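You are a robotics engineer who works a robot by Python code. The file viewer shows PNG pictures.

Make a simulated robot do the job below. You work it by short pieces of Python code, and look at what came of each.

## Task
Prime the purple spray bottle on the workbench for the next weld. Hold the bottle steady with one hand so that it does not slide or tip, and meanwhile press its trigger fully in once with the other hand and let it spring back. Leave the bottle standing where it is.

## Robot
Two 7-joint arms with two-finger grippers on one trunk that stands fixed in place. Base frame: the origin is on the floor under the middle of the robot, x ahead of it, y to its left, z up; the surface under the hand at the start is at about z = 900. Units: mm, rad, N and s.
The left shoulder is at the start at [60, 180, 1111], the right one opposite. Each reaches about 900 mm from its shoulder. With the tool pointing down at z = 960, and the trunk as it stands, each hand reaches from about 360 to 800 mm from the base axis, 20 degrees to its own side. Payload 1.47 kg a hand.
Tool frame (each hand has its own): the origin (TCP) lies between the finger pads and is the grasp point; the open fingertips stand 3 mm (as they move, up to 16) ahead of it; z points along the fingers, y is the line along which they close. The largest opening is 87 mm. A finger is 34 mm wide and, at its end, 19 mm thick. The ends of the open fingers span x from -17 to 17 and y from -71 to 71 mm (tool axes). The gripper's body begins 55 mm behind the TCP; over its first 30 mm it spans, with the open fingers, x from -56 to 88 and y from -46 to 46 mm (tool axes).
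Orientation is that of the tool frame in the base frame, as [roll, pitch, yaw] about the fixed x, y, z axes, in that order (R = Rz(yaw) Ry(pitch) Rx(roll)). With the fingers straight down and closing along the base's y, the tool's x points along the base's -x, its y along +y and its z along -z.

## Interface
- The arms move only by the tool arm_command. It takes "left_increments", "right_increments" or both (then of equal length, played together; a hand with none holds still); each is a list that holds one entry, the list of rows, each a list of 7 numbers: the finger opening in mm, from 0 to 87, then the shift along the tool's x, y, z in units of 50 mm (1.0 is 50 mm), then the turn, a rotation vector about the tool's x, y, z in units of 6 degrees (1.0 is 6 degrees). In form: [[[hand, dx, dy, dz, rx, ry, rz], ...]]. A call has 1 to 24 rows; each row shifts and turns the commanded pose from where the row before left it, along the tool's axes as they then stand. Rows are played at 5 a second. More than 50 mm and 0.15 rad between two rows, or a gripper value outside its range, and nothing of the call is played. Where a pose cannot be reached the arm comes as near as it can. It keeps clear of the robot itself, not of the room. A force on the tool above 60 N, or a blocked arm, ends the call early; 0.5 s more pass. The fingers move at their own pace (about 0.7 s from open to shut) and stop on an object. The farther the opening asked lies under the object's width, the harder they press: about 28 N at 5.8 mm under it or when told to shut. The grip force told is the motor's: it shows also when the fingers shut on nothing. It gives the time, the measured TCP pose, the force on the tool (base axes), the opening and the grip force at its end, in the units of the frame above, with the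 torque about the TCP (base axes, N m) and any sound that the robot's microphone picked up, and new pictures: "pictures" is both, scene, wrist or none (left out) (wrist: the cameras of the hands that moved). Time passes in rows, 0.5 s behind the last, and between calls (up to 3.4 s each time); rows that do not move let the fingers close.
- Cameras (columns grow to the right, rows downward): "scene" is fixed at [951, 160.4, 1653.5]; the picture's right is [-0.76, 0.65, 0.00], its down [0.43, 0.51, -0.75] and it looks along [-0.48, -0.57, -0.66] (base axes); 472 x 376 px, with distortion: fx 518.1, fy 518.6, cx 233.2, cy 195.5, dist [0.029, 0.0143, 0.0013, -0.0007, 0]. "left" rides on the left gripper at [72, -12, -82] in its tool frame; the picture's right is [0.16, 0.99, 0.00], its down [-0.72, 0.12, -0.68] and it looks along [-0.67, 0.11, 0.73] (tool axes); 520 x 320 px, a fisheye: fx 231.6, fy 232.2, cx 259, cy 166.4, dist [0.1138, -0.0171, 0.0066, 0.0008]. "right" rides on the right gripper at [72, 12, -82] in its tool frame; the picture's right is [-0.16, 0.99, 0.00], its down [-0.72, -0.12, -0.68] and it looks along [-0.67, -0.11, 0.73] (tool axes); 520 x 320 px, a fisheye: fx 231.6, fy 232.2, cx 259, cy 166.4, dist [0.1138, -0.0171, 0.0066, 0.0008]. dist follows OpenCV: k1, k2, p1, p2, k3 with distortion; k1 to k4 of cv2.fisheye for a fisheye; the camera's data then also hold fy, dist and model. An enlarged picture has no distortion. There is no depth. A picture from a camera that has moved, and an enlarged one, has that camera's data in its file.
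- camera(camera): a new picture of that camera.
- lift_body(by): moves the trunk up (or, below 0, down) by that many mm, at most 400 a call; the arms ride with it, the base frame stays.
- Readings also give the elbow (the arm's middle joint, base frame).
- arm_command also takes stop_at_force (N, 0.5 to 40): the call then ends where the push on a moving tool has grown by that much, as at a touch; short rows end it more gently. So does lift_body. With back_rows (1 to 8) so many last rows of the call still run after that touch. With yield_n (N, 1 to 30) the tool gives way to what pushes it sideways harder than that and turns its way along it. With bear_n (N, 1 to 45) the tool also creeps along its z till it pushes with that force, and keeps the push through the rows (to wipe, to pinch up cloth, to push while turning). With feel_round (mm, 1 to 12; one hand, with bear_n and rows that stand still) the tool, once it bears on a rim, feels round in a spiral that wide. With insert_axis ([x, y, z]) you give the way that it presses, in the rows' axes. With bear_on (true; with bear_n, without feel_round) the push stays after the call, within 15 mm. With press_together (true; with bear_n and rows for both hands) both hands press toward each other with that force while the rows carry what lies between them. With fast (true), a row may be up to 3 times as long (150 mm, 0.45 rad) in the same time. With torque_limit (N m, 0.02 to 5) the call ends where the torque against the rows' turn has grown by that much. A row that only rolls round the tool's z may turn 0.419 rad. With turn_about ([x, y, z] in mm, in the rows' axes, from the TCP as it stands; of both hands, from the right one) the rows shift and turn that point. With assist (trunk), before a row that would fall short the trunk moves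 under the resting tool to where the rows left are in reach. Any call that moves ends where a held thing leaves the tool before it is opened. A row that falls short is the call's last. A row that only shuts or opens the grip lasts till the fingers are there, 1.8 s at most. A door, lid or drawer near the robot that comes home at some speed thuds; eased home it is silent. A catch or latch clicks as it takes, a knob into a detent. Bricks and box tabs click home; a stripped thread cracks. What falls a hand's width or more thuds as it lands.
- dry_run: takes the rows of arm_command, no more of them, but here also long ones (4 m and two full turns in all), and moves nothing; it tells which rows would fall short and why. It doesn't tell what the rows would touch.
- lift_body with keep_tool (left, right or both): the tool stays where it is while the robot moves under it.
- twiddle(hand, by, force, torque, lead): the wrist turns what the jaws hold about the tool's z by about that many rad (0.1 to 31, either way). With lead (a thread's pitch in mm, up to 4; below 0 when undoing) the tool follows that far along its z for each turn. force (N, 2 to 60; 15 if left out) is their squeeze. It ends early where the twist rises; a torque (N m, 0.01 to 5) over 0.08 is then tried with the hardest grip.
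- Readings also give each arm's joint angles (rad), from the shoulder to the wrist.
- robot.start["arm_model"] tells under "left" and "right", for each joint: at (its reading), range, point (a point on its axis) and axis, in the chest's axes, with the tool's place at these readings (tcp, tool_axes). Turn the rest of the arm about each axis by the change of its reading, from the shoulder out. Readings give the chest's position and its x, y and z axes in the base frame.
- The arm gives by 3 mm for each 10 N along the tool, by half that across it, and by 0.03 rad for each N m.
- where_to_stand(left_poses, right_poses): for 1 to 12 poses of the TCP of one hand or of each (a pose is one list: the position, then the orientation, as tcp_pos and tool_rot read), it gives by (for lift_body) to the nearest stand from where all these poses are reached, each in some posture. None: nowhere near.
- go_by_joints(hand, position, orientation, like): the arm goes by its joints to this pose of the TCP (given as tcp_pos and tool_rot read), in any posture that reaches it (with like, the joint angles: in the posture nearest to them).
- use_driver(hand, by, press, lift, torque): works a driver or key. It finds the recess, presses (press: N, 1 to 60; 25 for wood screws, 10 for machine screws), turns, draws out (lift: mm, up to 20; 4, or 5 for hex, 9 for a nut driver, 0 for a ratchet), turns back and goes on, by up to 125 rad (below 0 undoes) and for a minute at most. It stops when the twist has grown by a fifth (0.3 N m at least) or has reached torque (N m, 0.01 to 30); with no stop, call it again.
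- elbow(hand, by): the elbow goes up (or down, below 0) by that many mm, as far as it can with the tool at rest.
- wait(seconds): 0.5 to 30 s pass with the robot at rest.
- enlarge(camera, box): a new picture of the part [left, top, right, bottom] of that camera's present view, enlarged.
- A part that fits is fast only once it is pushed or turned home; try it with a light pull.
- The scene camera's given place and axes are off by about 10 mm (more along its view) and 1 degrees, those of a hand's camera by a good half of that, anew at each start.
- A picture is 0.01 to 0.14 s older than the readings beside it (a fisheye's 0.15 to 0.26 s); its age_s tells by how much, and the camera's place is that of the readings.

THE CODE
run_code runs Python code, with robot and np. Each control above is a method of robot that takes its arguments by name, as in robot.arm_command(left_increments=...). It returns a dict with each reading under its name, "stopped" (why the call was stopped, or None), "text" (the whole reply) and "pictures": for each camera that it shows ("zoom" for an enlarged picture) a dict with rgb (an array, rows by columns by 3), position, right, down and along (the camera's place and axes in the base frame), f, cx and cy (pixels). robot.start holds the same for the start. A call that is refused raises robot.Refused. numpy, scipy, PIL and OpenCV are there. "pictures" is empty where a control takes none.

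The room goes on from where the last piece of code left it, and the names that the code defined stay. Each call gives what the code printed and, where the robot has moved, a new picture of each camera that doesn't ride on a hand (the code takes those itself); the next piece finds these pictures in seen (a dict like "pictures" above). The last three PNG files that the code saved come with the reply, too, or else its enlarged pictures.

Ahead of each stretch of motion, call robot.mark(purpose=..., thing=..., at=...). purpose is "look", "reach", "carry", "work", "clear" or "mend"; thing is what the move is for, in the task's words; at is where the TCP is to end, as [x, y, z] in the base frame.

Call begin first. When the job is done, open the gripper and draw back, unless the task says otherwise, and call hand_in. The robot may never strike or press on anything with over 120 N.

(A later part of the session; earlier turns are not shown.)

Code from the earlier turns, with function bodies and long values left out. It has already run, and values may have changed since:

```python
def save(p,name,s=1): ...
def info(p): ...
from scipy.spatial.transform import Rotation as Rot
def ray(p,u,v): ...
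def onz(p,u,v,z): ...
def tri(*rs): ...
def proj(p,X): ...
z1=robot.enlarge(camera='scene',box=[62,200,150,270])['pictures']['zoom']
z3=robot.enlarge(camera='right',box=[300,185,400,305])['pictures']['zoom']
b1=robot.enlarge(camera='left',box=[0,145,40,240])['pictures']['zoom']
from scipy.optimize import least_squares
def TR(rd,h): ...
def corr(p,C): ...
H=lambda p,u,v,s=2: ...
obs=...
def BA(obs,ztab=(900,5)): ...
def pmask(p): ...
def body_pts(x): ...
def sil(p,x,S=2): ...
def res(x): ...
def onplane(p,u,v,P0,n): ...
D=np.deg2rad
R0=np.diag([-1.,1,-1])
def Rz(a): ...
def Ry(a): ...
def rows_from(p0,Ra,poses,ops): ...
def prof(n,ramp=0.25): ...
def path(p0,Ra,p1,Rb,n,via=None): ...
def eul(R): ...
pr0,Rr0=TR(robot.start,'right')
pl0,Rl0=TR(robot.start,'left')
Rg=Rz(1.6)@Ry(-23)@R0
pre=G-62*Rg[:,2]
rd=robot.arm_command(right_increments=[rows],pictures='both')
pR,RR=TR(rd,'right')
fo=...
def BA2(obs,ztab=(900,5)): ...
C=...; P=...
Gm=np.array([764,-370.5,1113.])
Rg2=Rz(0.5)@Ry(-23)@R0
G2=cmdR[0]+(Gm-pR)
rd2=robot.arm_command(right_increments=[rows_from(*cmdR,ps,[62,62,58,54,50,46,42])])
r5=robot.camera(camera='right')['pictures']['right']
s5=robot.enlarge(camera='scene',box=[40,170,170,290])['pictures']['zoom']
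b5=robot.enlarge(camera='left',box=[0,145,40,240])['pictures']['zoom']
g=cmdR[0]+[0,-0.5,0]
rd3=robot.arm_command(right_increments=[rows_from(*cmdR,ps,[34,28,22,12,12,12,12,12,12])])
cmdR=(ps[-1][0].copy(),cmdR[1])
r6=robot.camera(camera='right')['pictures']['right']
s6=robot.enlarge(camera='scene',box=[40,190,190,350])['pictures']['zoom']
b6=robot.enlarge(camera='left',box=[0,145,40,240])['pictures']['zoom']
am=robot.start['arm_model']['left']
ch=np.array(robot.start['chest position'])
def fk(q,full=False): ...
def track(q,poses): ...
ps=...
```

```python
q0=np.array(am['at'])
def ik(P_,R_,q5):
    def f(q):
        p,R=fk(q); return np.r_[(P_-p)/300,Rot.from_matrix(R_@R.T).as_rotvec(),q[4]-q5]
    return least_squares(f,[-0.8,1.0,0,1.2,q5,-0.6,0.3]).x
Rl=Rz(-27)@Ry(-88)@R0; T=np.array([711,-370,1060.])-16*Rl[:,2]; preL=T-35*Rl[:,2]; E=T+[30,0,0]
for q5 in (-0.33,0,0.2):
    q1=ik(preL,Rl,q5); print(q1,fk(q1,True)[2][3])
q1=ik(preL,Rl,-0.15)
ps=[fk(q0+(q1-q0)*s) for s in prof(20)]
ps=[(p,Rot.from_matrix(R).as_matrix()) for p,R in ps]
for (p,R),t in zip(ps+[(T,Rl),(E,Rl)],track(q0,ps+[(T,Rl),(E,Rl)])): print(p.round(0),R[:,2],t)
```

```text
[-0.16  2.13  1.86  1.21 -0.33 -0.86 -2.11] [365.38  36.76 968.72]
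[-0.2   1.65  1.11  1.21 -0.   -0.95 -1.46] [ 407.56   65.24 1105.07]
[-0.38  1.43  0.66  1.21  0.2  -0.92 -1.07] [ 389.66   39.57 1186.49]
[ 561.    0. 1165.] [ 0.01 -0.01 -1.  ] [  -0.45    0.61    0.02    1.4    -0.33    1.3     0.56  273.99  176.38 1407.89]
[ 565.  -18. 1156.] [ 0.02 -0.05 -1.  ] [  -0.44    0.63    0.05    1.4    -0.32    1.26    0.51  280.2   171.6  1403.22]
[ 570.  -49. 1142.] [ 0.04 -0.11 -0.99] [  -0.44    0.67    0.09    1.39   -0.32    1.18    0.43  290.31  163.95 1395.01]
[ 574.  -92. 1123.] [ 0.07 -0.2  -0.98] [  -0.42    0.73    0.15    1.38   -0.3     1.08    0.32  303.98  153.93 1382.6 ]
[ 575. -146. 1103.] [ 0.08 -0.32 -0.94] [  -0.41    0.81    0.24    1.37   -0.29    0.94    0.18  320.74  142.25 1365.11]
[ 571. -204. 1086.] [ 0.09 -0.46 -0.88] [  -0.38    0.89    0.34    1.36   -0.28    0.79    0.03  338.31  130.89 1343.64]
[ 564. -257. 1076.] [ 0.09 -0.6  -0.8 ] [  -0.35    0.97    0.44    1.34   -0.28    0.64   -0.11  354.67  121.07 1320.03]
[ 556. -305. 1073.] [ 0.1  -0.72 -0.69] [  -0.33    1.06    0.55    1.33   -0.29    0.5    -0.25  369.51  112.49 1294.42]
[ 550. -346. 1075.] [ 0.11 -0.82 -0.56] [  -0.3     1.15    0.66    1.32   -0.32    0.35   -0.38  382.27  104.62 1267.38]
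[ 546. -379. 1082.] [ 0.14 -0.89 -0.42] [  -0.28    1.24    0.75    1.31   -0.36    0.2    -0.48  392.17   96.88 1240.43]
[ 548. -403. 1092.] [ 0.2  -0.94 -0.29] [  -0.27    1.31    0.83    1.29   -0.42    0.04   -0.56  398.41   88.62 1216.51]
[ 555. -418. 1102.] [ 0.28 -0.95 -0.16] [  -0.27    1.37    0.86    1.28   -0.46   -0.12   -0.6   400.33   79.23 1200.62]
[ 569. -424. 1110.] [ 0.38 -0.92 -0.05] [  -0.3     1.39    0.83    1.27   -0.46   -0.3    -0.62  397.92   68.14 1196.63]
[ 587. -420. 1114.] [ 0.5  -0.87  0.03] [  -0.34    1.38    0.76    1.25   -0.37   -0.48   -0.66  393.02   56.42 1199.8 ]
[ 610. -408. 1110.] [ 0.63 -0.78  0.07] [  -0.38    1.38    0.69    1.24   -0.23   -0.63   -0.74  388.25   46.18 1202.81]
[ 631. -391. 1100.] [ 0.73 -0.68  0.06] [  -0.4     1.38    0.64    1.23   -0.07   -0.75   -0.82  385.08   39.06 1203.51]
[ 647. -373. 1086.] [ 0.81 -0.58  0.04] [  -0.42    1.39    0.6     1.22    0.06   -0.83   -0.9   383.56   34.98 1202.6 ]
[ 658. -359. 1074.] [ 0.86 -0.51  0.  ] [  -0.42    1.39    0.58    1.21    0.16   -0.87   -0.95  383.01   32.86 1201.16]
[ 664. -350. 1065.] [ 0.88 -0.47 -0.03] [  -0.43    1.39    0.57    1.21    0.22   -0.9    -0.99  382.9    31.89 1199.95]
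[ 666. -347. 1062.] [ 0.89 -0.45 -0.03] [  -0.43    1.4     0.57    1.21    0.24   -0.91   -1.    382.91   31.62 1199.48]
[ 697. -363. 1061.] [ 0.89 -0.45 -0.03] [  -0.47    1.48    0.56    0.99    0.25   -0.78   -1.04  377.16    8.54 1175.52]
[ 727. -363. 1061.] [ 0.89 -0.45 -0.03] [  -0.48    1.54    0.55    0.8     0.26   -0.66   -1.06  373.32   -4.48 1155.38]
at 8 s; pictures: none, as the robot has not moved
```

```python
n=18; S=prof(n); W=np.array([1.5,1.5,1.5,1,1,1,1])
def f(x):
    Q=np.vstack([q0,x.reshape(n,7)]); r=list((np.diff(Q,axis=0)*W/np.sqrt(np.diff(np.r_[0,S]))[:,None]).ravel())
    Rp=Rl0
    for k in range(n):
        p,R=fk(Q[k+1]); r+=list((p-(pl0+(preL-pl0)*S[k]))/10)
        r+=list(1.5*Rot.from_matrix(R@Rp.T).as_rotvec()/np.sqrt(np.diff(np.r_[0,S])[k])); Rp=R
    r+=list(Rot.from_matrix(Rl@R.T).as_rotvec()*100)
    return np.array(r)
q1=ik(preL,Rl,0.5)
s=least_squares(f,np.array([q0+(q1-q0)*u for u in S]).ravel(),max_nfev=25)
Q=s.x.reshape(n,7); print(s.cost,Q[::3],Q[-1])
ps=[(pl0+(preL-pl0)*S[k],Rot.from_matrix(fk(Q[k])[1]).as_matrix()) for k in range(n)]; ps[-1]=(preL,Rl)
for (p,R),t in zip(ps+[(T,Rl),(E,Rl)],track(q0,ps+[(T,Rl),(E,Rl)])): print(p.round(0),R[:,2],t)
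rowsL=rows_from(pl0,Rl0,ps,np.maximum(0,np.linspace(80,-30,n))); A=np.array(rowsL); print(np.linalg.norm(A[:,1:4],axis=1).max()*50,np.linalg.norm(A[:,4:],axis=1)*D(6))
print(robot.dry_run(left_increments=[rowsL+rows_from(preL,Rl,[(T,Rl),(E,Rl)],[0,0])])['text'])
```

```text
7.643327824130998 [[-0.46  0.6   0.01  1.41 -0.33  1.3   0.57]
 [-0.54  0.61 -0.07  1.45 -0.26  1.08  0.49]
 [-0.68  0.68 -0.2   1.53 -0.11  0.64  0.32]
 [-0.81  0.81 -0.3   1.56  0.09  0.18  0.12]
 [-0.91  1.03 -0.35  1.49  0.32 -0.3  -0.09]
 [-0.95  1.28 -0.36  1.28  0.48 -0.63 -0.24]] [-0.95  1.34 -0.37  1.22  0.51 -0.69 -0.27]
[ 559.    4. 1167.] [ 0.01 -0.01 -1.  ] [  -0.45    0.6     0.02    1.41   -0.33    1.3     0.58  271.56  178.26 1409.64]
[ 562.   -5. 1164.] [ 0.03 -0.03 -1.  ] [  -0.45    0.6     0.03    1.42   -0.33    1.26    0.57  271.84  177.22 1409.44]
[ 566.  -19. 1160.] [ 0.08 -0.07 -0.99] [  -0.45    0.6     0.04    1.43   -0.33    1.19    0.56  272.46  175.43 1408.98]
[ 573.  -39. 1154.] [ 0.14 -0.12 -0.98] [  -0.46    0.61    0.06    1.45   -0.34    1.09    0.55  273.83  172.61 1407.95]
[ 580.  -66. 1146.] [ 0.21 -0.19 -0.96] [  -0.46    0.63    0.08    1.48   -0.35    0.96    0.54  276.46  168.15 1405.9 ]
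[ 588.  -92. 1138.] [ 0.28 -0.25 -0.93] [  -0.47    0.65    0.09    1.51   -0.37    0.82    0.53  279.93  162.25 1403.04]
[ 596. -118. 1130.] [ 0.35 -0.32 -0.88] [  -0.49    0.67    0.09    1.53   -0.4     0.68    0.53  283.85  154.04 1399.45]
[ 604. -144. 1122.] [ 0.42 -0.37 -0.83] [  -0.52    0.7     0.08    1.55   -0.45    0.53    0.56  287.36  142.05 1395.39]
[ 612. -170. 1115.] [ 0.5  -0.42 -0.76] [  -0.57    0.74    0.02    1.56   -0.51    0.37    0.6   288.69  123.66 1391.3 ]
[ 620. -196. 1107.] [ 0.57 -0.46 -0.69] [  -0.67    0.79   -0.1     1.57   -0.57    0.2     0.68  284.53   94.39 1387.33]
[ 628. -222. 1099.] [ 0.64 -0.48 -0.6 ] [  -0.83    0.87   -0.3     1.56   -0.57    0.02    0.77  270.64   49.01 1380.57]
[ 636. -248. 1091.] [ 0.71 -0.5  -0.5 ] [  -1.      0.99   -0.54    1.54   -0.47   -0.16    0.82  248.85   -7.95 1362.63]
[ 644. -274. 1083.] [ 0.77 -0.5  -0.39] [  -1.14    1.15   -0.74    1.49   -0.29   -0.29    0.82  226.58  -62.9  1329.33]
[ 652. -300. 1076.] [ 0.83 -0.49 -0.27] [  -1.23    1.34   -0.9     1.42   -0.07   -0.38    0.81  206.83 -109.44 1281.77]
[ 658. -321. 1070.] [ 0.86 -0.48 -0.17] [  -1.28    1.5    -1.03    1.35    0.13   -0.41    0.78  194.51 -137.69 1235.57]
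[ 662. -335. 1065.] [ 0.88 -0.47 -0.1 ] [  -1.3     1.62   -1.13    1.28    0.29   -0.41    0.75  188.35 -152.47 1197.86]
[ 665. -344. 1063.] [ 0.89 -0.46 -0.05] [  -1.31    1.69   -1.2     1.23    0.41   -0.4     0.73  186.15 -158.75 1173.39]
[ 666. -347. 1062.] [ 0.89 -0.45 -0.03] [  -1.31    1.72   -1.22    1.21    0.46   -0.39    0.72  185.43 -160.57 1164.27]
[ 697. -363. 1061.] [ 0.89 -0.45 -0.03] [  -1.2     1.78   -1.3     0.99    0.54   -0.29    0.68  220.8  -148.29 1140.63]
[ 727. -363. 1061.] [ 0.89 -0.45 -0.03] [  -1.09    1.81   -1.38    0.8     0.61   -0.21    0.65  255.35 -130.06 1123.51]
28.360008544286707 [0.01 0.04 0.06 0.09 0.11 0.11 0.11 0.11 0.12 0.12 0.12 0.13 0.13 0.14 0.11 0.08 0.05 0.02]
every row is in reach
at 8 s; pictures: scene
```

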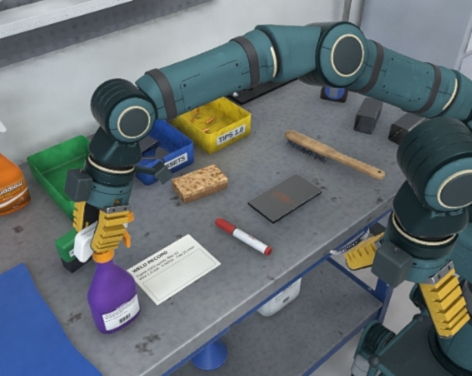

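```python
am=robot.start['arm_model']['right']
print(track(am['at'],path(pr0,Rr0,pre,Rg,15,via=[620,-385,1205]))[-1], rd['right_joint angles'])
am=robot.start['arm_model']['left']
n=20; S=prof(n); best=None
for q5 in (0.4,0.3,0.2,0.1,0):
    q1=ik(preL,Rl,q5)
    # orientations of the joint-linear path, wrist-consistent, on a gently curved TCP line
    ps=[]
    for u in S:
        p,R=fk(q0+(q1-q0)*u); ln=pl0+(preL-pl0)*u; pp=ln+0.35*(p-ln)
        sh=np.array([60,180,1111.]); a=(p-sh)/np.linalg.norm(p-sh); b=(pp-sh)/np.linalg.norm(pp-sh)
        ps.append((pp,Rot.from_rotvec(np.cross(a,b)).as_matrix()@Rot.from_matrix(R).as_matrix()))
    ps[-1]=(preL,Rl)
    t=track(q0,ps+[(T,Rl),(E,Rl)]); A=np.array(rows_from(pl0,Rl0,ps,[0]*n))
    print(q5,t[n-1],t[-1],np.abs(np.diff(t[:n,:7],axis=0)).max(),(np.linalg.norm(A[:,4:],axis=1)*D(6)).max(),(np.linalg.norm(A[:,4:],axis=1)*D(6)).sum())
    if q5==0.2:
        psL=ps
        for (p,R),k in zip(ps,t): print('   ',p.round(0),R[:,2],k)
```

```text
[   0.19    0.74    0.07    0.82   -0.32    1.14   -0.18  329.57 -309.77 1321.93] [0.187, 0.747, 0.056, 0.808, -0.312, 1.143, -0.188]
0.4 [  -1.09    1.42   -0.65    1.21    0.56   -0.6    -0.02  246.99 -107.12 1241.59] [  -0.95    1.58   -0.7     0.8     0.69   -0.4    -0.16  291.49  -96.02 1179.  ] 0.16188545174532554 0.13929612815114956 1.8384495611261642
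0.3 [  -0.94    1.34   -0.35    1.21    0.51   -0.7    -0.29  284.45  -71.35 1255.3 ] [  -0.84    1.51   -0.38    0.8     0.61   -0.49   -0.41  314.47  -71.94 1189.2 ] 0.16261846546597436 0.15460291070687096 1.941350278185472
0.2 [  -0.8     1.31   -0.1     1.21    0.46   -0.77   -0.49  314.27  -41.7  1254.19] [  -0.74    1.49   -0.12    0.8     0.53   -0.55   -0.59  332.61  -52.14 1189.05] 0.1667238092540101 0.16852868778555466 2.0542490893573806
    [ 560.    3. 1166.] [ 0.01 -0.01 -1.  ] [  -0.45    0.6     0.02    1.41   -0.33    1.3     0.57  271.82  178.67 1409.46]
    [ 563.   -6. 1163.] [ 0.03 -0.05 -1.  ] [  -0.44    0.6     0.04    1.42   -0.32    1.25    0.54  272.69  179.47 1408.84]
    [ 568.  -22. 1158.] [ 0.07 -0.11 -0.99] [  -0.43    0.6     0.07    1.44   -0.31    1.17    0.49  274.55  180.71 1407.49]
    [ 575.  -44. 1151.] [ 0.13 -0.2  -0.97] [  -0.4     0.61    0.11    1.46   -0.29    1.05    0.42  278.06  182.27 1404.91]
    [ 582.  -72. 1143.] [ 0.18 -0.3  -0.94] [  -0.37    0.63    0.16    1.49   -0.27    0.9     0.34  284.17  183.89 1400.24]
    [ 590. -103. 1134.] [ 0.24 -0.41 -0.88] [  -0.34    0.65    0.22    1.52   -0.26    0.73    0.24  293.08  185.03 1393.08]
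    [ 597. -133. 1127.] [ 0.3  -0.51 -0.81] [  -0.3     0.69    0.28    1.55   -0.25    0.57    0.15  303.99  185.14 1383.68]
    [ 604. -162. 1121.] [ 0.35 -0.6  -0.72] [  -0.28    0.73    0.34    1.57   -0.26    0.4     0.08  316.3   183.44 1372.16]
    [ 611. -189. 1116.] [ 0.4  -0.67 -0.63] [  -0.26    0.78    0.38    1.58   -0.29    0.24    0.03  328.71  178.46 1359.39]
    [ 617. -214. 1111.] [ 0.45 -0.72 -0.54] [  -0.27    0.84    0.39    1.58   -0.32    0.08   -0.    339.27  168.07 1347.19]
    [ 623. -238. 1106.] [ 0.5  -0.75 -0.44] [  -0.31    0.89    0.35    1.58   -0.34   -0.09   -0.02  345.94  150.26 1337.49]
    [ 630. -260. 1101.] [ 0.56 -0.75 -0.35] [  -0.38    0.94    0.28    1.56   -0.31   -0.25   -0.04  348.03  125.   1330.11]
    [ 637. -280. 1096.] [ 0.62 -0.74 -0.26] [  -0.46    0.99    0.19    1.53   -0.24   -0.4    -0.08  346.56   95.06 1322.47]
    [ 644. -298. 1090.] [ 0.68 -0.71 -0.18] [  -0.55    1.05    0.11    1.49   -0.13   -0.52   -0.14  342.65   63.39 1312.55]
    [ 650. -314. 1083.] [ 0.74 -0.66 -0.12] [  -0.63    1.11    0.04    1.43    0.     -0.63   -0.21  336.54   31.54 1299.83]
    [ 656. -327. 1076.] [ 0.8  -0.59 -0.08] [  -0.7     1.18   -0.02    1.36    0.15   -0.69   -0.29  329.32    3.6  1285.86]
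    [ 661. -336. 1070.] [ 0.84 -0.54 -0.05] [  -0.75    1.23   -0.06    1.3     0.28   -0.73   -0.37  322.88  -17.12 1273.17]
    [ 663. -342. 1066.] [ 0.87 -0.49 -0.04] [  -0.78    1.27   -0.09    1.25    0.37   -0.75   -0.43  318.08  -31.13 1263.02]
    [ 665. -346. 1063.] [ 0.89 -0.46 -0.04] [  -0.79    1.3    -0.1     1.22    0.43   -0.76   -0.47  315.21  -39.12 1256.46]
    [ 666. -347. 1062.] [ 0.89 -0.45 -0.03] [  -0.8     1.31   -0.1     1.21    0.46   -0.77   -0.49  314.27  -41.7  1254.19]
0.1 [  -0.68    1.31    0.11    1.21    0.4    -0.82   -0.65  338.29  -17.02 1245.1 ] [  -0.66    1.48    0.09    0.8     0.45   -0.59   -0.74  347.09  -35.81 1183.53] 0.1695246609383353 0.18201573604491061 2.180478572636463
0 [  -0.57    1.33    0.3     1.21    0.34   -0.86   -0.79  358.22    4.12 1230.68] [  -0.59    1.5     0.28    0.8     0.37   -0.62   -0.87  358.95  -22.02 1174.57] 0.17116405653182099 0.19568605346087076 2.322943746300338
at 8 s; pictures: none, as the robot has not moved
```

```python
n=23; S=prof(n); q1=ik(preL,Rl,0.25); ps=[]
for u in S:
    p,R=fk(q0+(q1-q0)*u); ln=pl0+(preL-pl0)*u; pp=ln+0.35*(p-ln)
    a=(p-sh)/np.linalg.norm(p-sh); b=(pp-sh)/np.linalg.norm(pp-sh)
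    ps.append((pp,Rot.from_rotvec(np.cross(a,b)).as_matrix()@Rot.from_matrix(R).as_matrix()))
ps[-1]=(preL,Rl)
rowsL=rows_from(pl0,Rl0,ps,np.maximum(0,np.linspace(80,-50,n)))
d=robot.dry_run(left_increments=[rowsL+rows_from(preL,Rl,[(E,Rl)],[0])])['text']; print(d)
if d.startswith('every row'):
    robot.mark(purpose='reach',thing='trigger of the purple spray bottle',at=[float(v) for v in preL])
    rd4=robot.arm_command(left_increments=[rowsL]); print(rd4['text'])
    cmdL=(preL.copy(),Rl.copy())
    l7=robot.camera(camera='left')['pictures']['left']; l7['cam']=1; save(l7,'l.png',2)
    s7=robot.enlarge(camera='scene',box=[60,180,210,300])['pictures']['zoom']; s7['cam']=0; save(s7,'z1.png',2)
    r7=robot.enlarge(camera='right',box=[130,0,430,40])['pictures']['zoom']; r7['cam']=2; save(r7,'z2.png',2)
```

```text
every row is in reach
t: 13.1
left_tcp_pos: [665.3, -346.3, 1061.5]
left_tool_rot: [-3.073, 1.53, 2.738]
left_wrist_force: [1.0, 0.0, -0.1]
left_ft_torque: [0.02, -0.01, 0.0]
left_opening: 0.2
left_grasp_force: 18.5
left_joint angles: [-0.869, 1.316, -0.223, 1.213, 0.485, -0.728, -0.389]
left_elbow: [300.1, -52.6, 1256.4]
right_tcp_pos: [762.0, -370.3, 1113.8]
right_tool_rot: [-3.139, 0.405, -3.134]
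right_wrist_force: [1.1, 0.2, 8.5]
right_ft_torque: [-0.02, 0.17, 0.0]
right_opening: 17.9
right_grasp_force: 27.5
right_joint angles: [0.201, 0.86, 0.044, 0.749, -0.312, 1.077, -0.178]
right_elbow: [354.2, -304.4, 1289.0]
left joints allow a turn about the tool's z of: [1.396, -4.887]
trunk travel left (down, up): [-111.0, 119.0]
chest position: [29.2, 0.3, 1110.6]
chest axes: [[1.0, 0.0, 0.0006], [0.0, 1.0, -0.0002], [-0.0006, 0.0002, 1.0]]
at 13 s; pictures: scene, l.png, z1.png, z2.png
```

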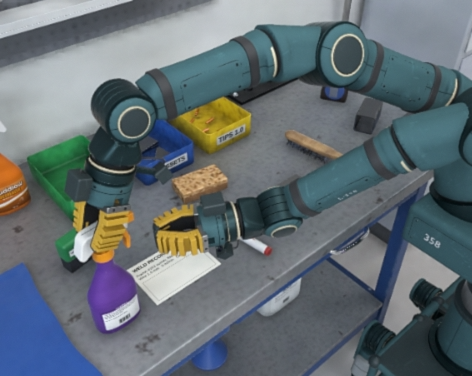

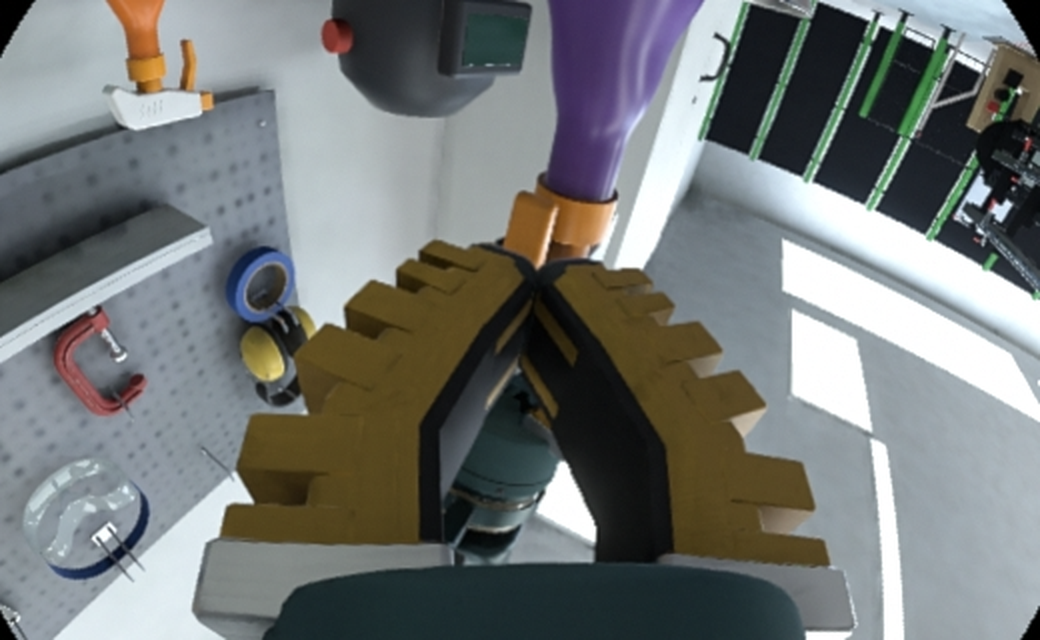

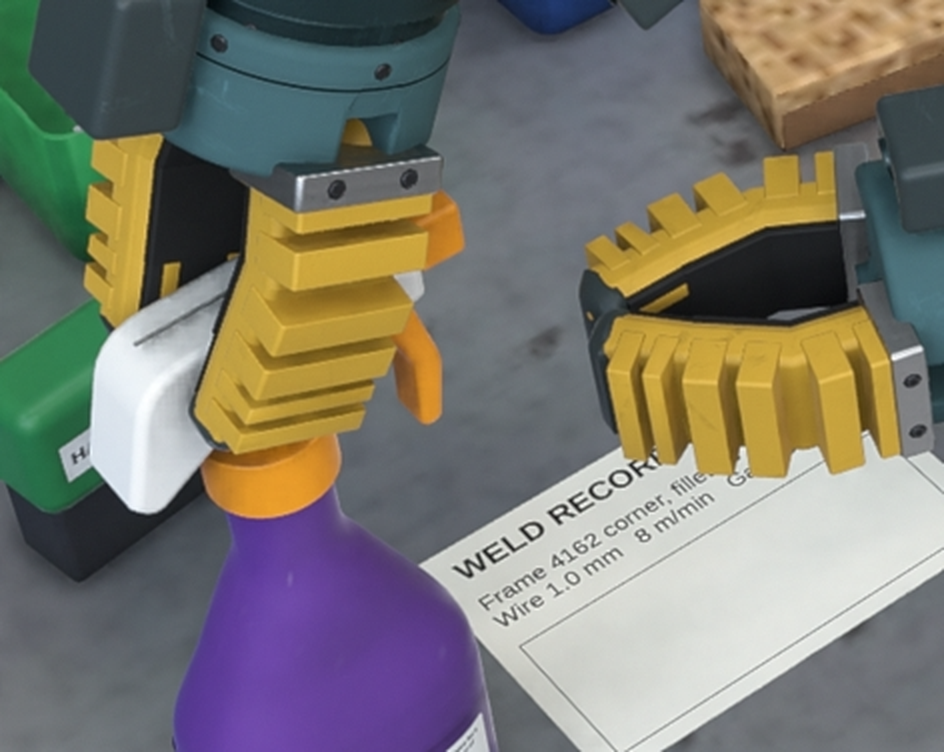

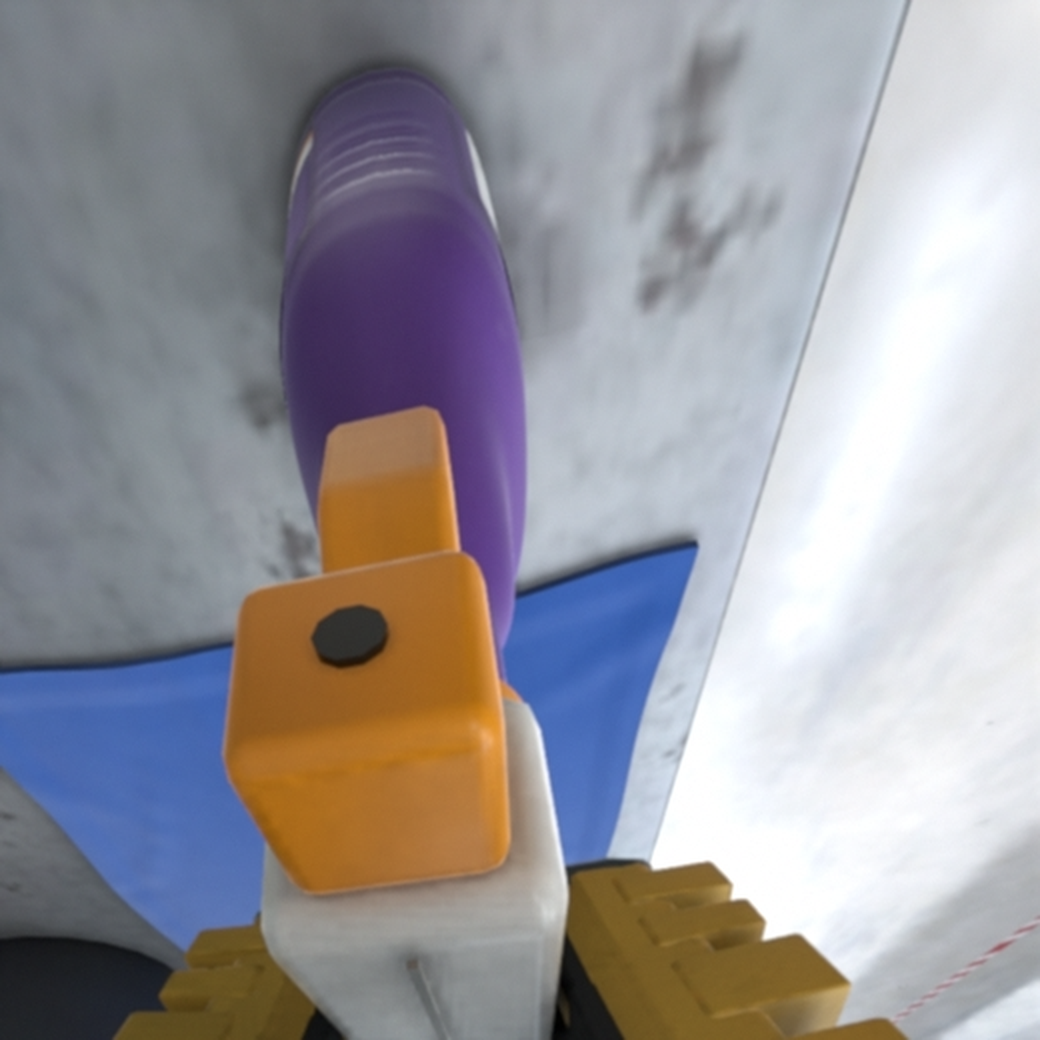

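```python
l8=robot.enlarge(camera='left',box=[205,70,335,200])['pictures']['zoom']; l8['cam']=1; save(l8,'z1.png',2)
s8=robot.enlarge(camera='scene',box=[105,195,195,267])['pictures']['zoom']; s8['cam']=0; save(s8,'z2.png',2)
l9=robot.enlarge(camera='left',box=[45,10,115,72])['pictures']['zoom']; l9['cam']=1; save(l9,'z3.png',2)
pL,RL=TR(rd4,'left')
for x,z in ((14,14),(-14,14),(14,10),(-14,10)):
    X=pL+RL@np.array([x,0,z]); print(x,z,X,proj(corr(l8,C),X)*2,proj(corr(s8,C),X)*2)
X=np.array([[715,-364.9,1062.5],[715,-376.9,1062.5]]); print(proj(corr(l8,C),X)*2,proj(corr(s8,C),X)*2,proj(corr(r7,C),X)*2)
```

```text
14 14 [ 677.23 -352.44 1046.94] [[544.48 385.49]] [[520.23 541.56]]
-14 14 [ 678.28 -352.89 1074.92] [[467.41 720.34]] [[494.94 416.63]]
14 10 [ 673.67 -350.62 1047.1 ] [[547.71 419.08]] [[545.96 536.44]]
-14 10 [ 674.72 -351.07 1075.08] [[468.33 756.81]] [[521.28 411.48]]
[[550.98 340.35]
 [427.7  294.25]] [[254.38 544.4 ]
 [211.83 500.01]] [[437.95 448.48]
 [342.94 467.83]]
at 13 s; pictures: z1.png, z2.png, z3.png
```

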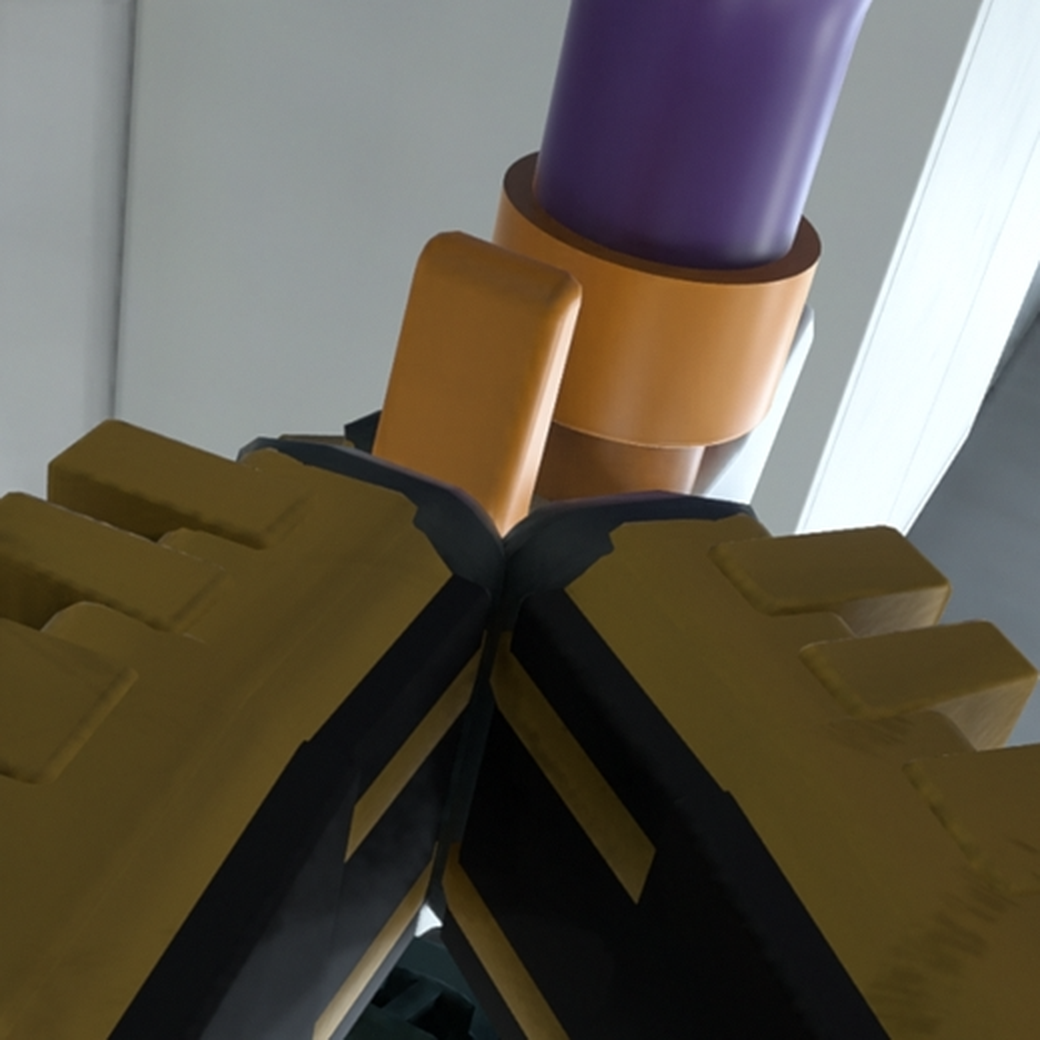

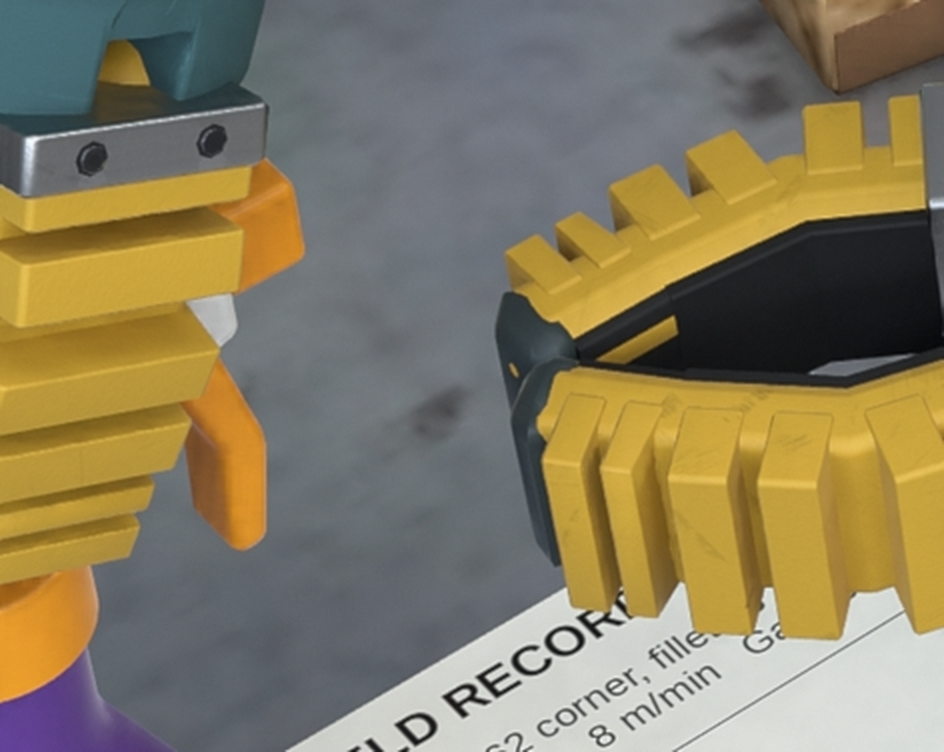

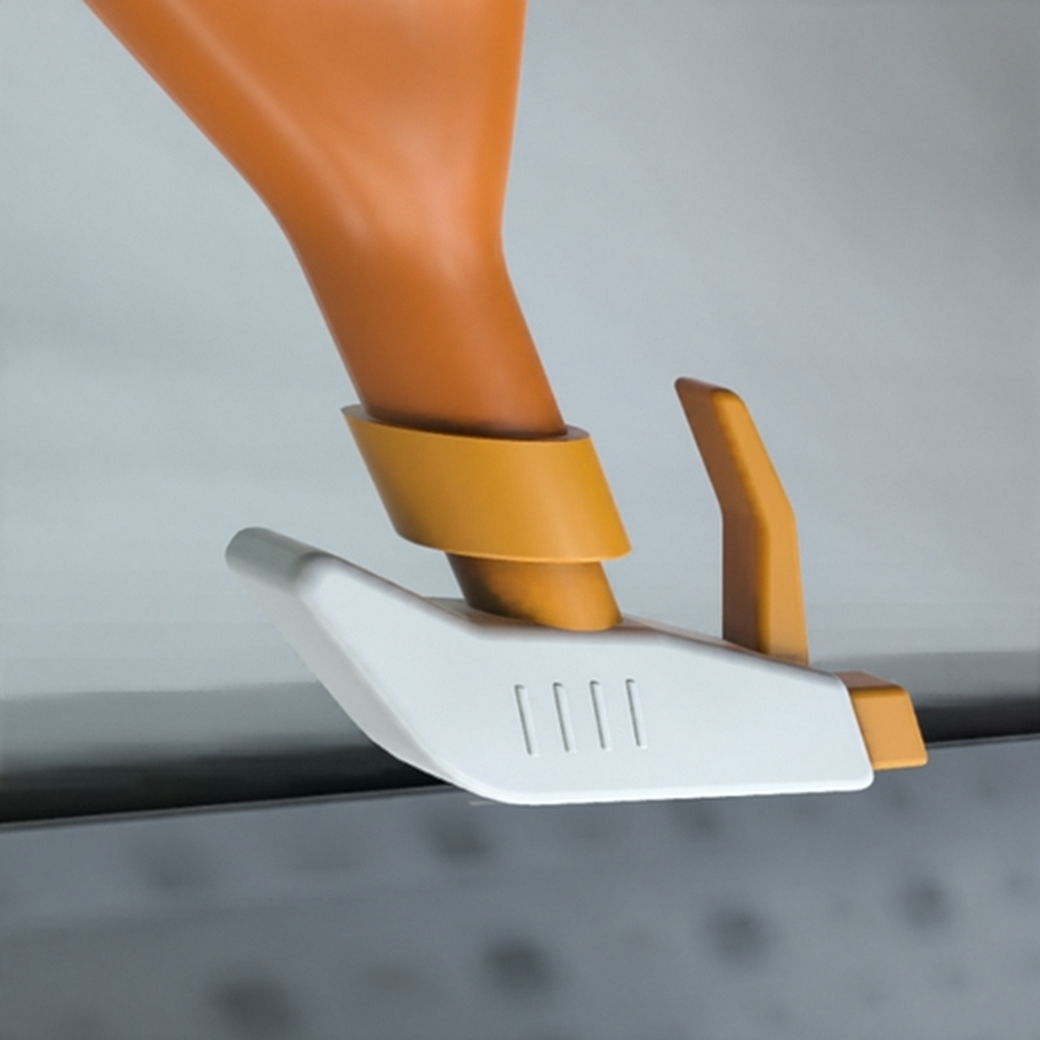

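```python
obs['tipN']=[H(z1,716,509),H(b1,316,213),H(z3,592,650),H(l8,561,281),H(r7,433,409)]
obs['tipF']=[H(z3,535,652),H(l8,437,240),H(r7,333,429),H(b1,203,198)]
obs['seamF'].append(H(r7,413,965)); obs['seamF'].append(H(r5,498,319)); obs['seamR'].append(H(r5,546,427)); obs['cloth2'].append(H(r7,699,546))
fl=[(H(l8,110,420),1,-1,0),(H(l8,49,463),1,-1,1),(H(l8,895,528),1,1,0),(H(l8,949,582),1,1,1),(H(l8,12,493),1,-1,2),(H(l8,990,622),1,1,2),
(H(s8,505,252),-1,-1,0),(H(s8,538,234),-1,-1,1),(H(s8,556,224),-1,-1,2),(H(s8,547,461),-1,1,0),(H(s8,584,462),-1,1,1),(H(s8,603,470),-1,1,2)]
def BA3(obs,ztab=(900,6)):
    names=list(obs); X0=np.array([tri(*[ray(*o) for o in obs[n]])[0] for n in names])
    def f(x):
        C=x[:18].reshape(3,6); zt=x[18]; F=x[19:24]; FL=x[24:33].reshape(3,3); X=x[33:].reshape(-1,3); r=[]
        def add(P,p,u,v):
            o,d=ray(corr(p,C),u,v); L=np.linalg.norm(P-o); r.extend(np.cross(P-o,d)/(0.3+0.001*L))
        for n,P in zip(names,X):
            for o in obs[n]: add(P,*o)
            if n[0]=='C': r.append((P[2]-zt)/0.3)
        for o,sx,sy,k in fo: add(pR+RR@np.array([sx*F[0],sy*F[1+2*k],F[2+2*k]]),*o)
        for o,sx,sy,k in fl: add(pL+RL@(FL[k]*[sx,sy,1]),*o)
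        r.append((zt-ztab[0])/ztab[1])
        for i,s in enumerate((1,.55,.55)):
            r+=list(C[i,:3]/(np.array([7,7,12])*s))+list(C[i,3:]/(0.012*s))
        return np.array(r)
    s=least_squares(f,np.r_[np.zeros(18),905,10,32,-10,38,8,[14,20,3,14,22,-2,14,24,-6],X0.ravel()],x_scale='jac')
    print(s.x[19:24],s.x[24:33])
    return s.x[:18].reshape(3,6),s.x[18],dict(zip(names,s.x[33:].reshape(-1,3))),s.cost
C,ztb,P,cost=BA3(obs); print(C,ztb,cost)
for n in ('seamR','seamF','tipN','tipF'): print(n,P[n].round(1))
nb=np.array([0,1.,0]); B0=(P['tipN']+P['tipF'])/2
for name,p,u,v,off in [('knee',z1,727,408,6),('top',z1,683,318,6),('kneeL',b1,135,290,6),('kneeLback',b1,160,326,6)]:
    print(name,onplane(corr(p,C),u/2,v/2,B0+nb*off,nb).round(1))
for u,v in [(500,548),(550,507),(660,492),(750,506),(455,490),(350,450),(260,437)]:
    print('tip outline',RL.T@(onplane(corr(l8,C),u/2,v/2,pL+RL[:,0]*12.5,RL[:,0])-pL))
for u,v in [(502,180),(560,247),(700,282),(820,255)]:
    print('collar bottom',onz(corr(l8,C),u/2,v/2,P['tipN'][2]+9.5))
```

```text
[ 8.49 32.51 -6.96 35.67  8.22] [15.19 22.88 10.47 15.37 25.19  5.27 15.08 26.84  2.39]
[[ -0.57  -0.44 -15.03  -0.     0.    -0.  ]
 [ -2.75  -3.5    7.83   0.     0.    -0.  ]
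 [ -4.21  -6.25  20.15   0.    -0.01  -0.  ]] 898.00080017568 34.62979382637765
seamR [ 786.4 -370.3 1121.3]
seamF [ 720.9 -370.5 1124.5]
tipN [ 717.4 -364.6 1053.4]
tipF [ 716.9 -376.5 1053.8]
knee [ 714.1 -364.6 1071.3]
top [ 718.3 -364.6 1092.8]
kneeL [ 715.6 -364.6 1072.8]
kneeLback [ 721.2 -364.6 1074.2]
tip outline [12.5  -0.32  6.97]
tip outline [12.5   2.84 11.85]
tip outline [12.5   9.86 15.13]
tip outline [12.5  15.5  14.96]
tip outline [12.5  -2.85 12.27]
tip outline [12.5  -9.17 15.01]
tip outline [ 12.5  -14.56  15.07]
collar bottom [ 755.88 -385.54 1062.93]
collar bottom [ 745.2  -374.34 1062.93]
collar bottom [ 748.61 -360.87 1062.93]
collar bottom [ 765.06 -353.45 1062.93]
at 13 s; pictures: none, as the robot has not moved
```

```python
offL=cmdL[0]-pL; print(offL)
A1=np.array([692,-377,1054.5])+offL*0.5
ps=path(cmdL[0],Rl,A1,Rl,6,via=[676,-372,1055])
robot.mark(purpose='reach',thing='trigger of the purple spray bottle',at=[float(v) for v in A1])
rd5=robot.arm_command(left_increments=[rows_from(*cmdL,ps,[0]*6)]); print(rd5['text'])
cmdL=(A1.copy(),Rl)
def shots():
    l=robot.enlarge(camera='left',box=[185,70,355,240])['pictures']['zoom']; l['cam']=1; save(l,'z1.png',2)
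    s=robot.enlarge(camera='scene',box=[75,205,165,277])['pictures']['zoom']; s['cam']=0; save(s,'z2.png',2)
    r=robot.enlarge(camera='right',box=[130,0,430,40])['pictures']['zoom']; r['cam']=2; save(r,'z3.png',2)
    return l,s,r
sh0=shots()
print(robot.dry_run(left_increments=[rows_from(*cmdL,[(A1+[10*k,0,0],Rl) for k in (1,2,3,4)],[0]*4)])['text'])
```

```text
[ 0.29 -0.56  0.28]
t: 14.7
left_tcp_pos: [690.8, -376.6, 1056.0]
left_tool_rot: [-3.087, 1.533, 2.723]
left_wrist_force: [-2.0, -0.5, 1.1]
left_ft_torque: [0.05, -0.07, -0.01]
left_opening: 0.2
left_grasp_force: 18.7
left_joint angles: [-0.848, 1.456, -0.234, 0.932, 0.586, -0.606, -0.497]
left_elbow: [307.6, -70.7, 1212.5]
right_tcp_pos: [762.1, -370.1, 1113.9]
right_tool_rot: [-3.139, 0.405, -3.133]
right_wrist_force: [3.4, -0.5, 7.9]
right_ft_torque: [0.0, 0.18, -0.04]
right_opening: 17.7
right_grasp_force: 27.4
right_joint angles: [0.201, 0.862, 0.044, 0.745, -0.312, 1.079, -0.178]
right_elbow: [354.2, -304.4, 1289.0]
left joints allow a turn about the tool's z of: [5.061, -4.887]
trunk travel left (down, up): [-111.0, 119.0]
chest position: [29.1, 0.4, 1110.7]
chest axes: [[1.0, 0.0, 0.0007], [0.0, 1.0, -0.0003], [-0.0007, 0.0003, 1.0]]
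every row is in reach
at 15 s; pictures: scene, z1.png, z2.png, z3.png
```

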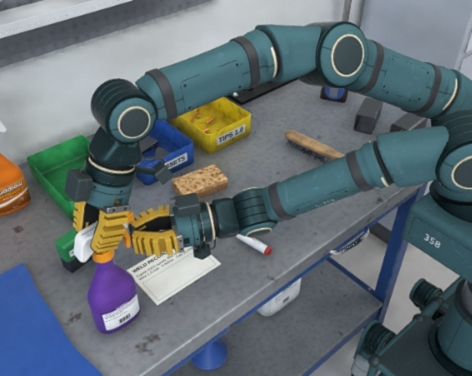

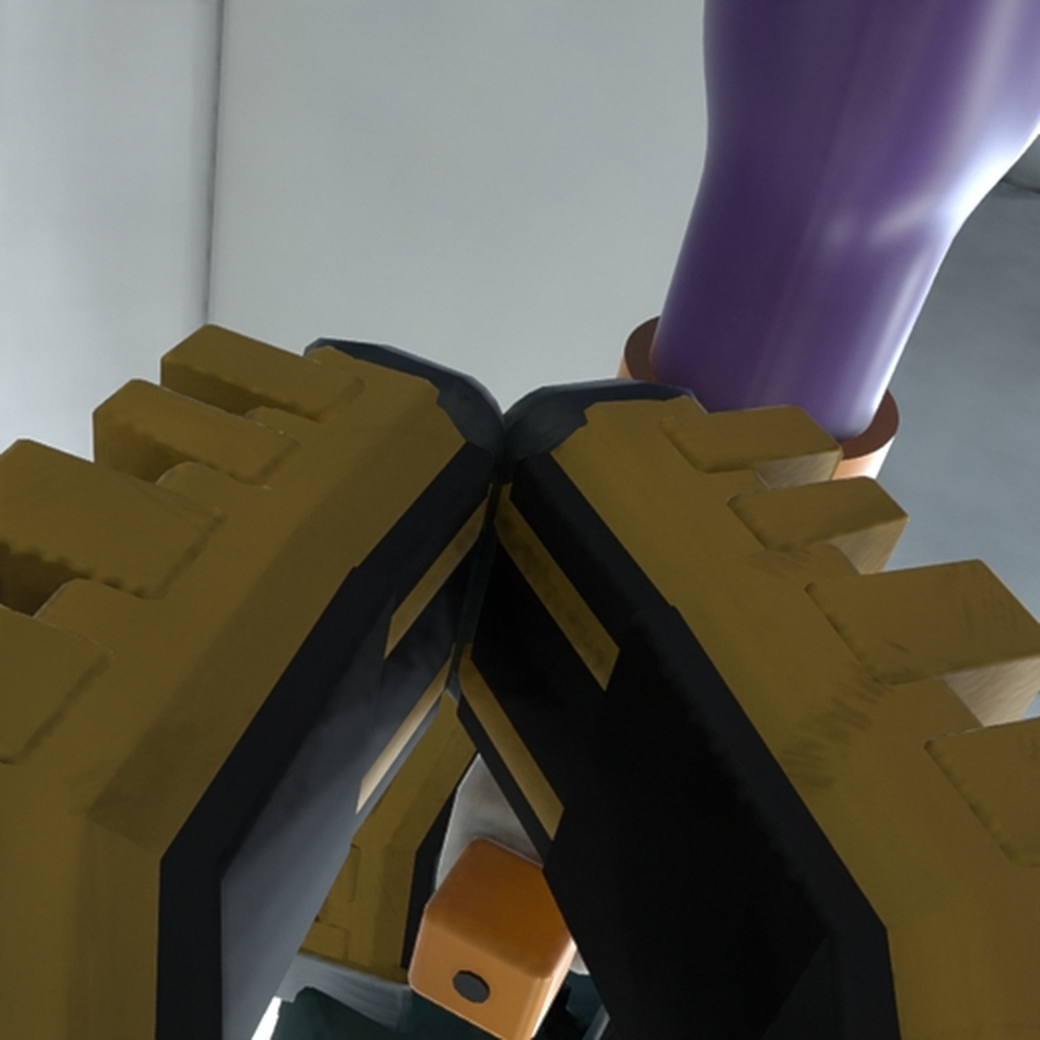

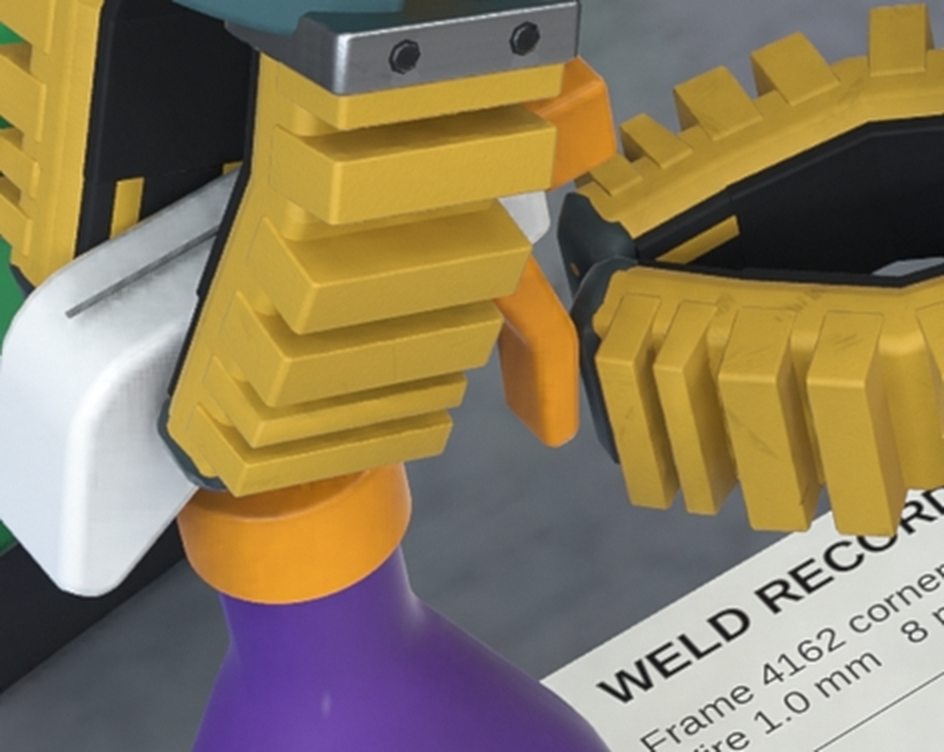

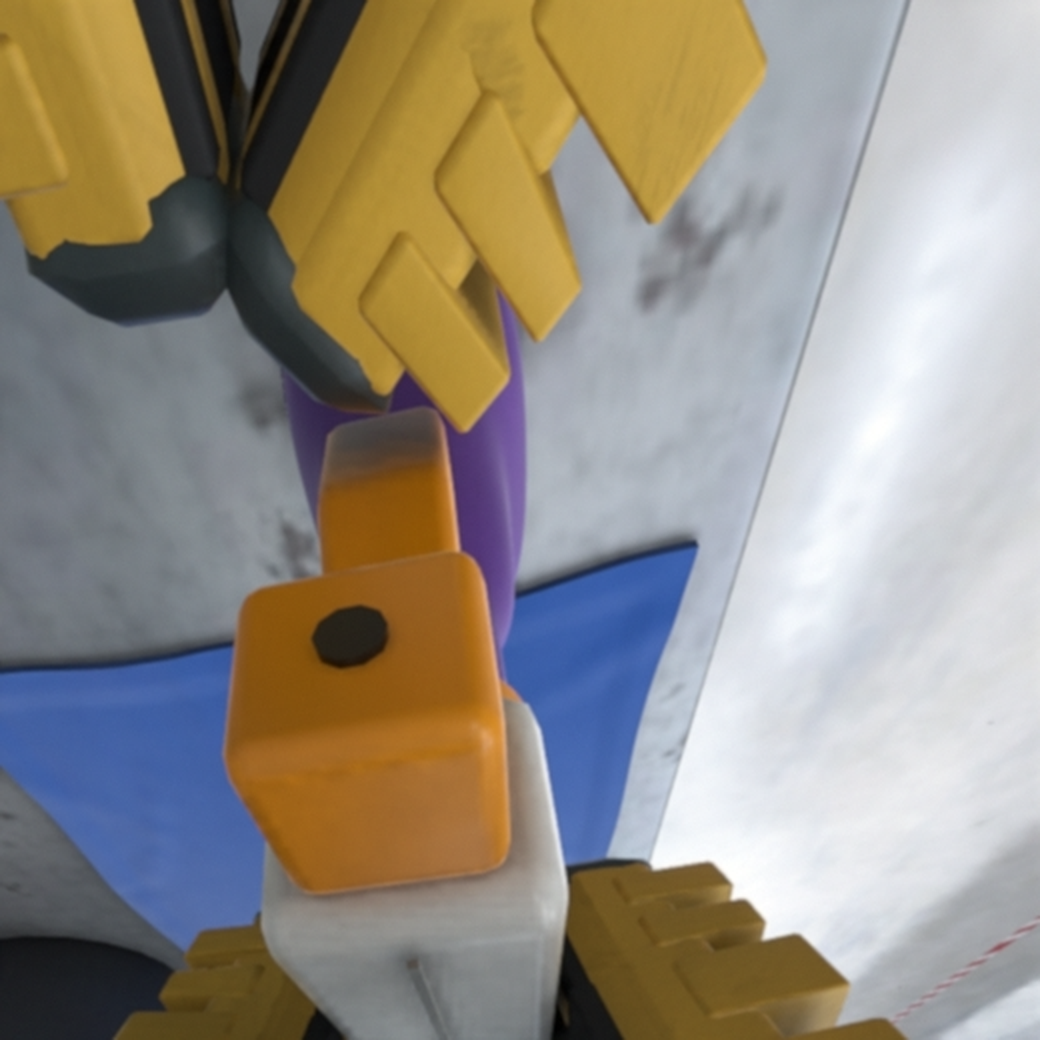

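```python
log=[]
def push(dx,n,dz=0):
    global cmdL
    tgt=cmdL[0]+[dx,0,dz]
    ps=[(cmdL[0]+(tgt-cmdL[0])*(k+1)/n,Rl) for k in range(n)]
    r=robot.arm_command(left_increments=[rows_from(*cmdL,ps,[0]*n)])
    cmdL=(tgt,Rl); log.append(r)
    print('cmd',tgt,r['stopped']); print(r['text'])
    return r
robot.mark(purpose='work',thing='trigger of the purple spray bottle',at=[712.,-377.,1054.])
r=push(11,4,-1)
sh1=shots()
```

```text
cmd [ 703.14 -377.28 1053.64] None
t: 16.0
left_tcp_pos: [701.0, -377.4, 1053.6]
left_tool_rot: [3.116, 1.539, 2.647]
left_wrist_force: [-8.3, 3.4, -0.1]
left_ft_torque: [-0.07, -0.16, 0.18]
left_opening: 0.2
left_grasp_force: 16.1
left_joint angles: [-0.834, 1.491, -0.241, 0.862, 0.606, -0.579, -0.522]
left_elbow: [314.2, -70.9, 1196.0]
right_tcp_pos: [762.4, -370.4, 1114.8]
right_tool_rot: [-3.137, 0.407, -3.132]
right_wrist_force: [5.2, -0.7, 8.2]
right_ft_torque: [-0.02, 0.16, -0.03]
right_opening: 17.7
right_grasp_force: 26.2
right_joint angles: [0.201, 0.864, 0.044, 0.742, -0.312, 1.079, -0.178]
right_elbow: [358.2, -303.5, 1286.4]
left joints allow a turn about the tool's z of: [5.061, -4.887]
trunk travel left (down, up): [-111.0, 119.0]
chest position: [29.0, 0.5, 1110.6]
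chest axes: [[1.0, 0.0, 0.0008], [0.0, 1.0, -0.0004], [-0.0008, 0.0004, 1.0]]
heard: click
at 16 s; pictures: scene, z1.png, z2.png, z3.png
```

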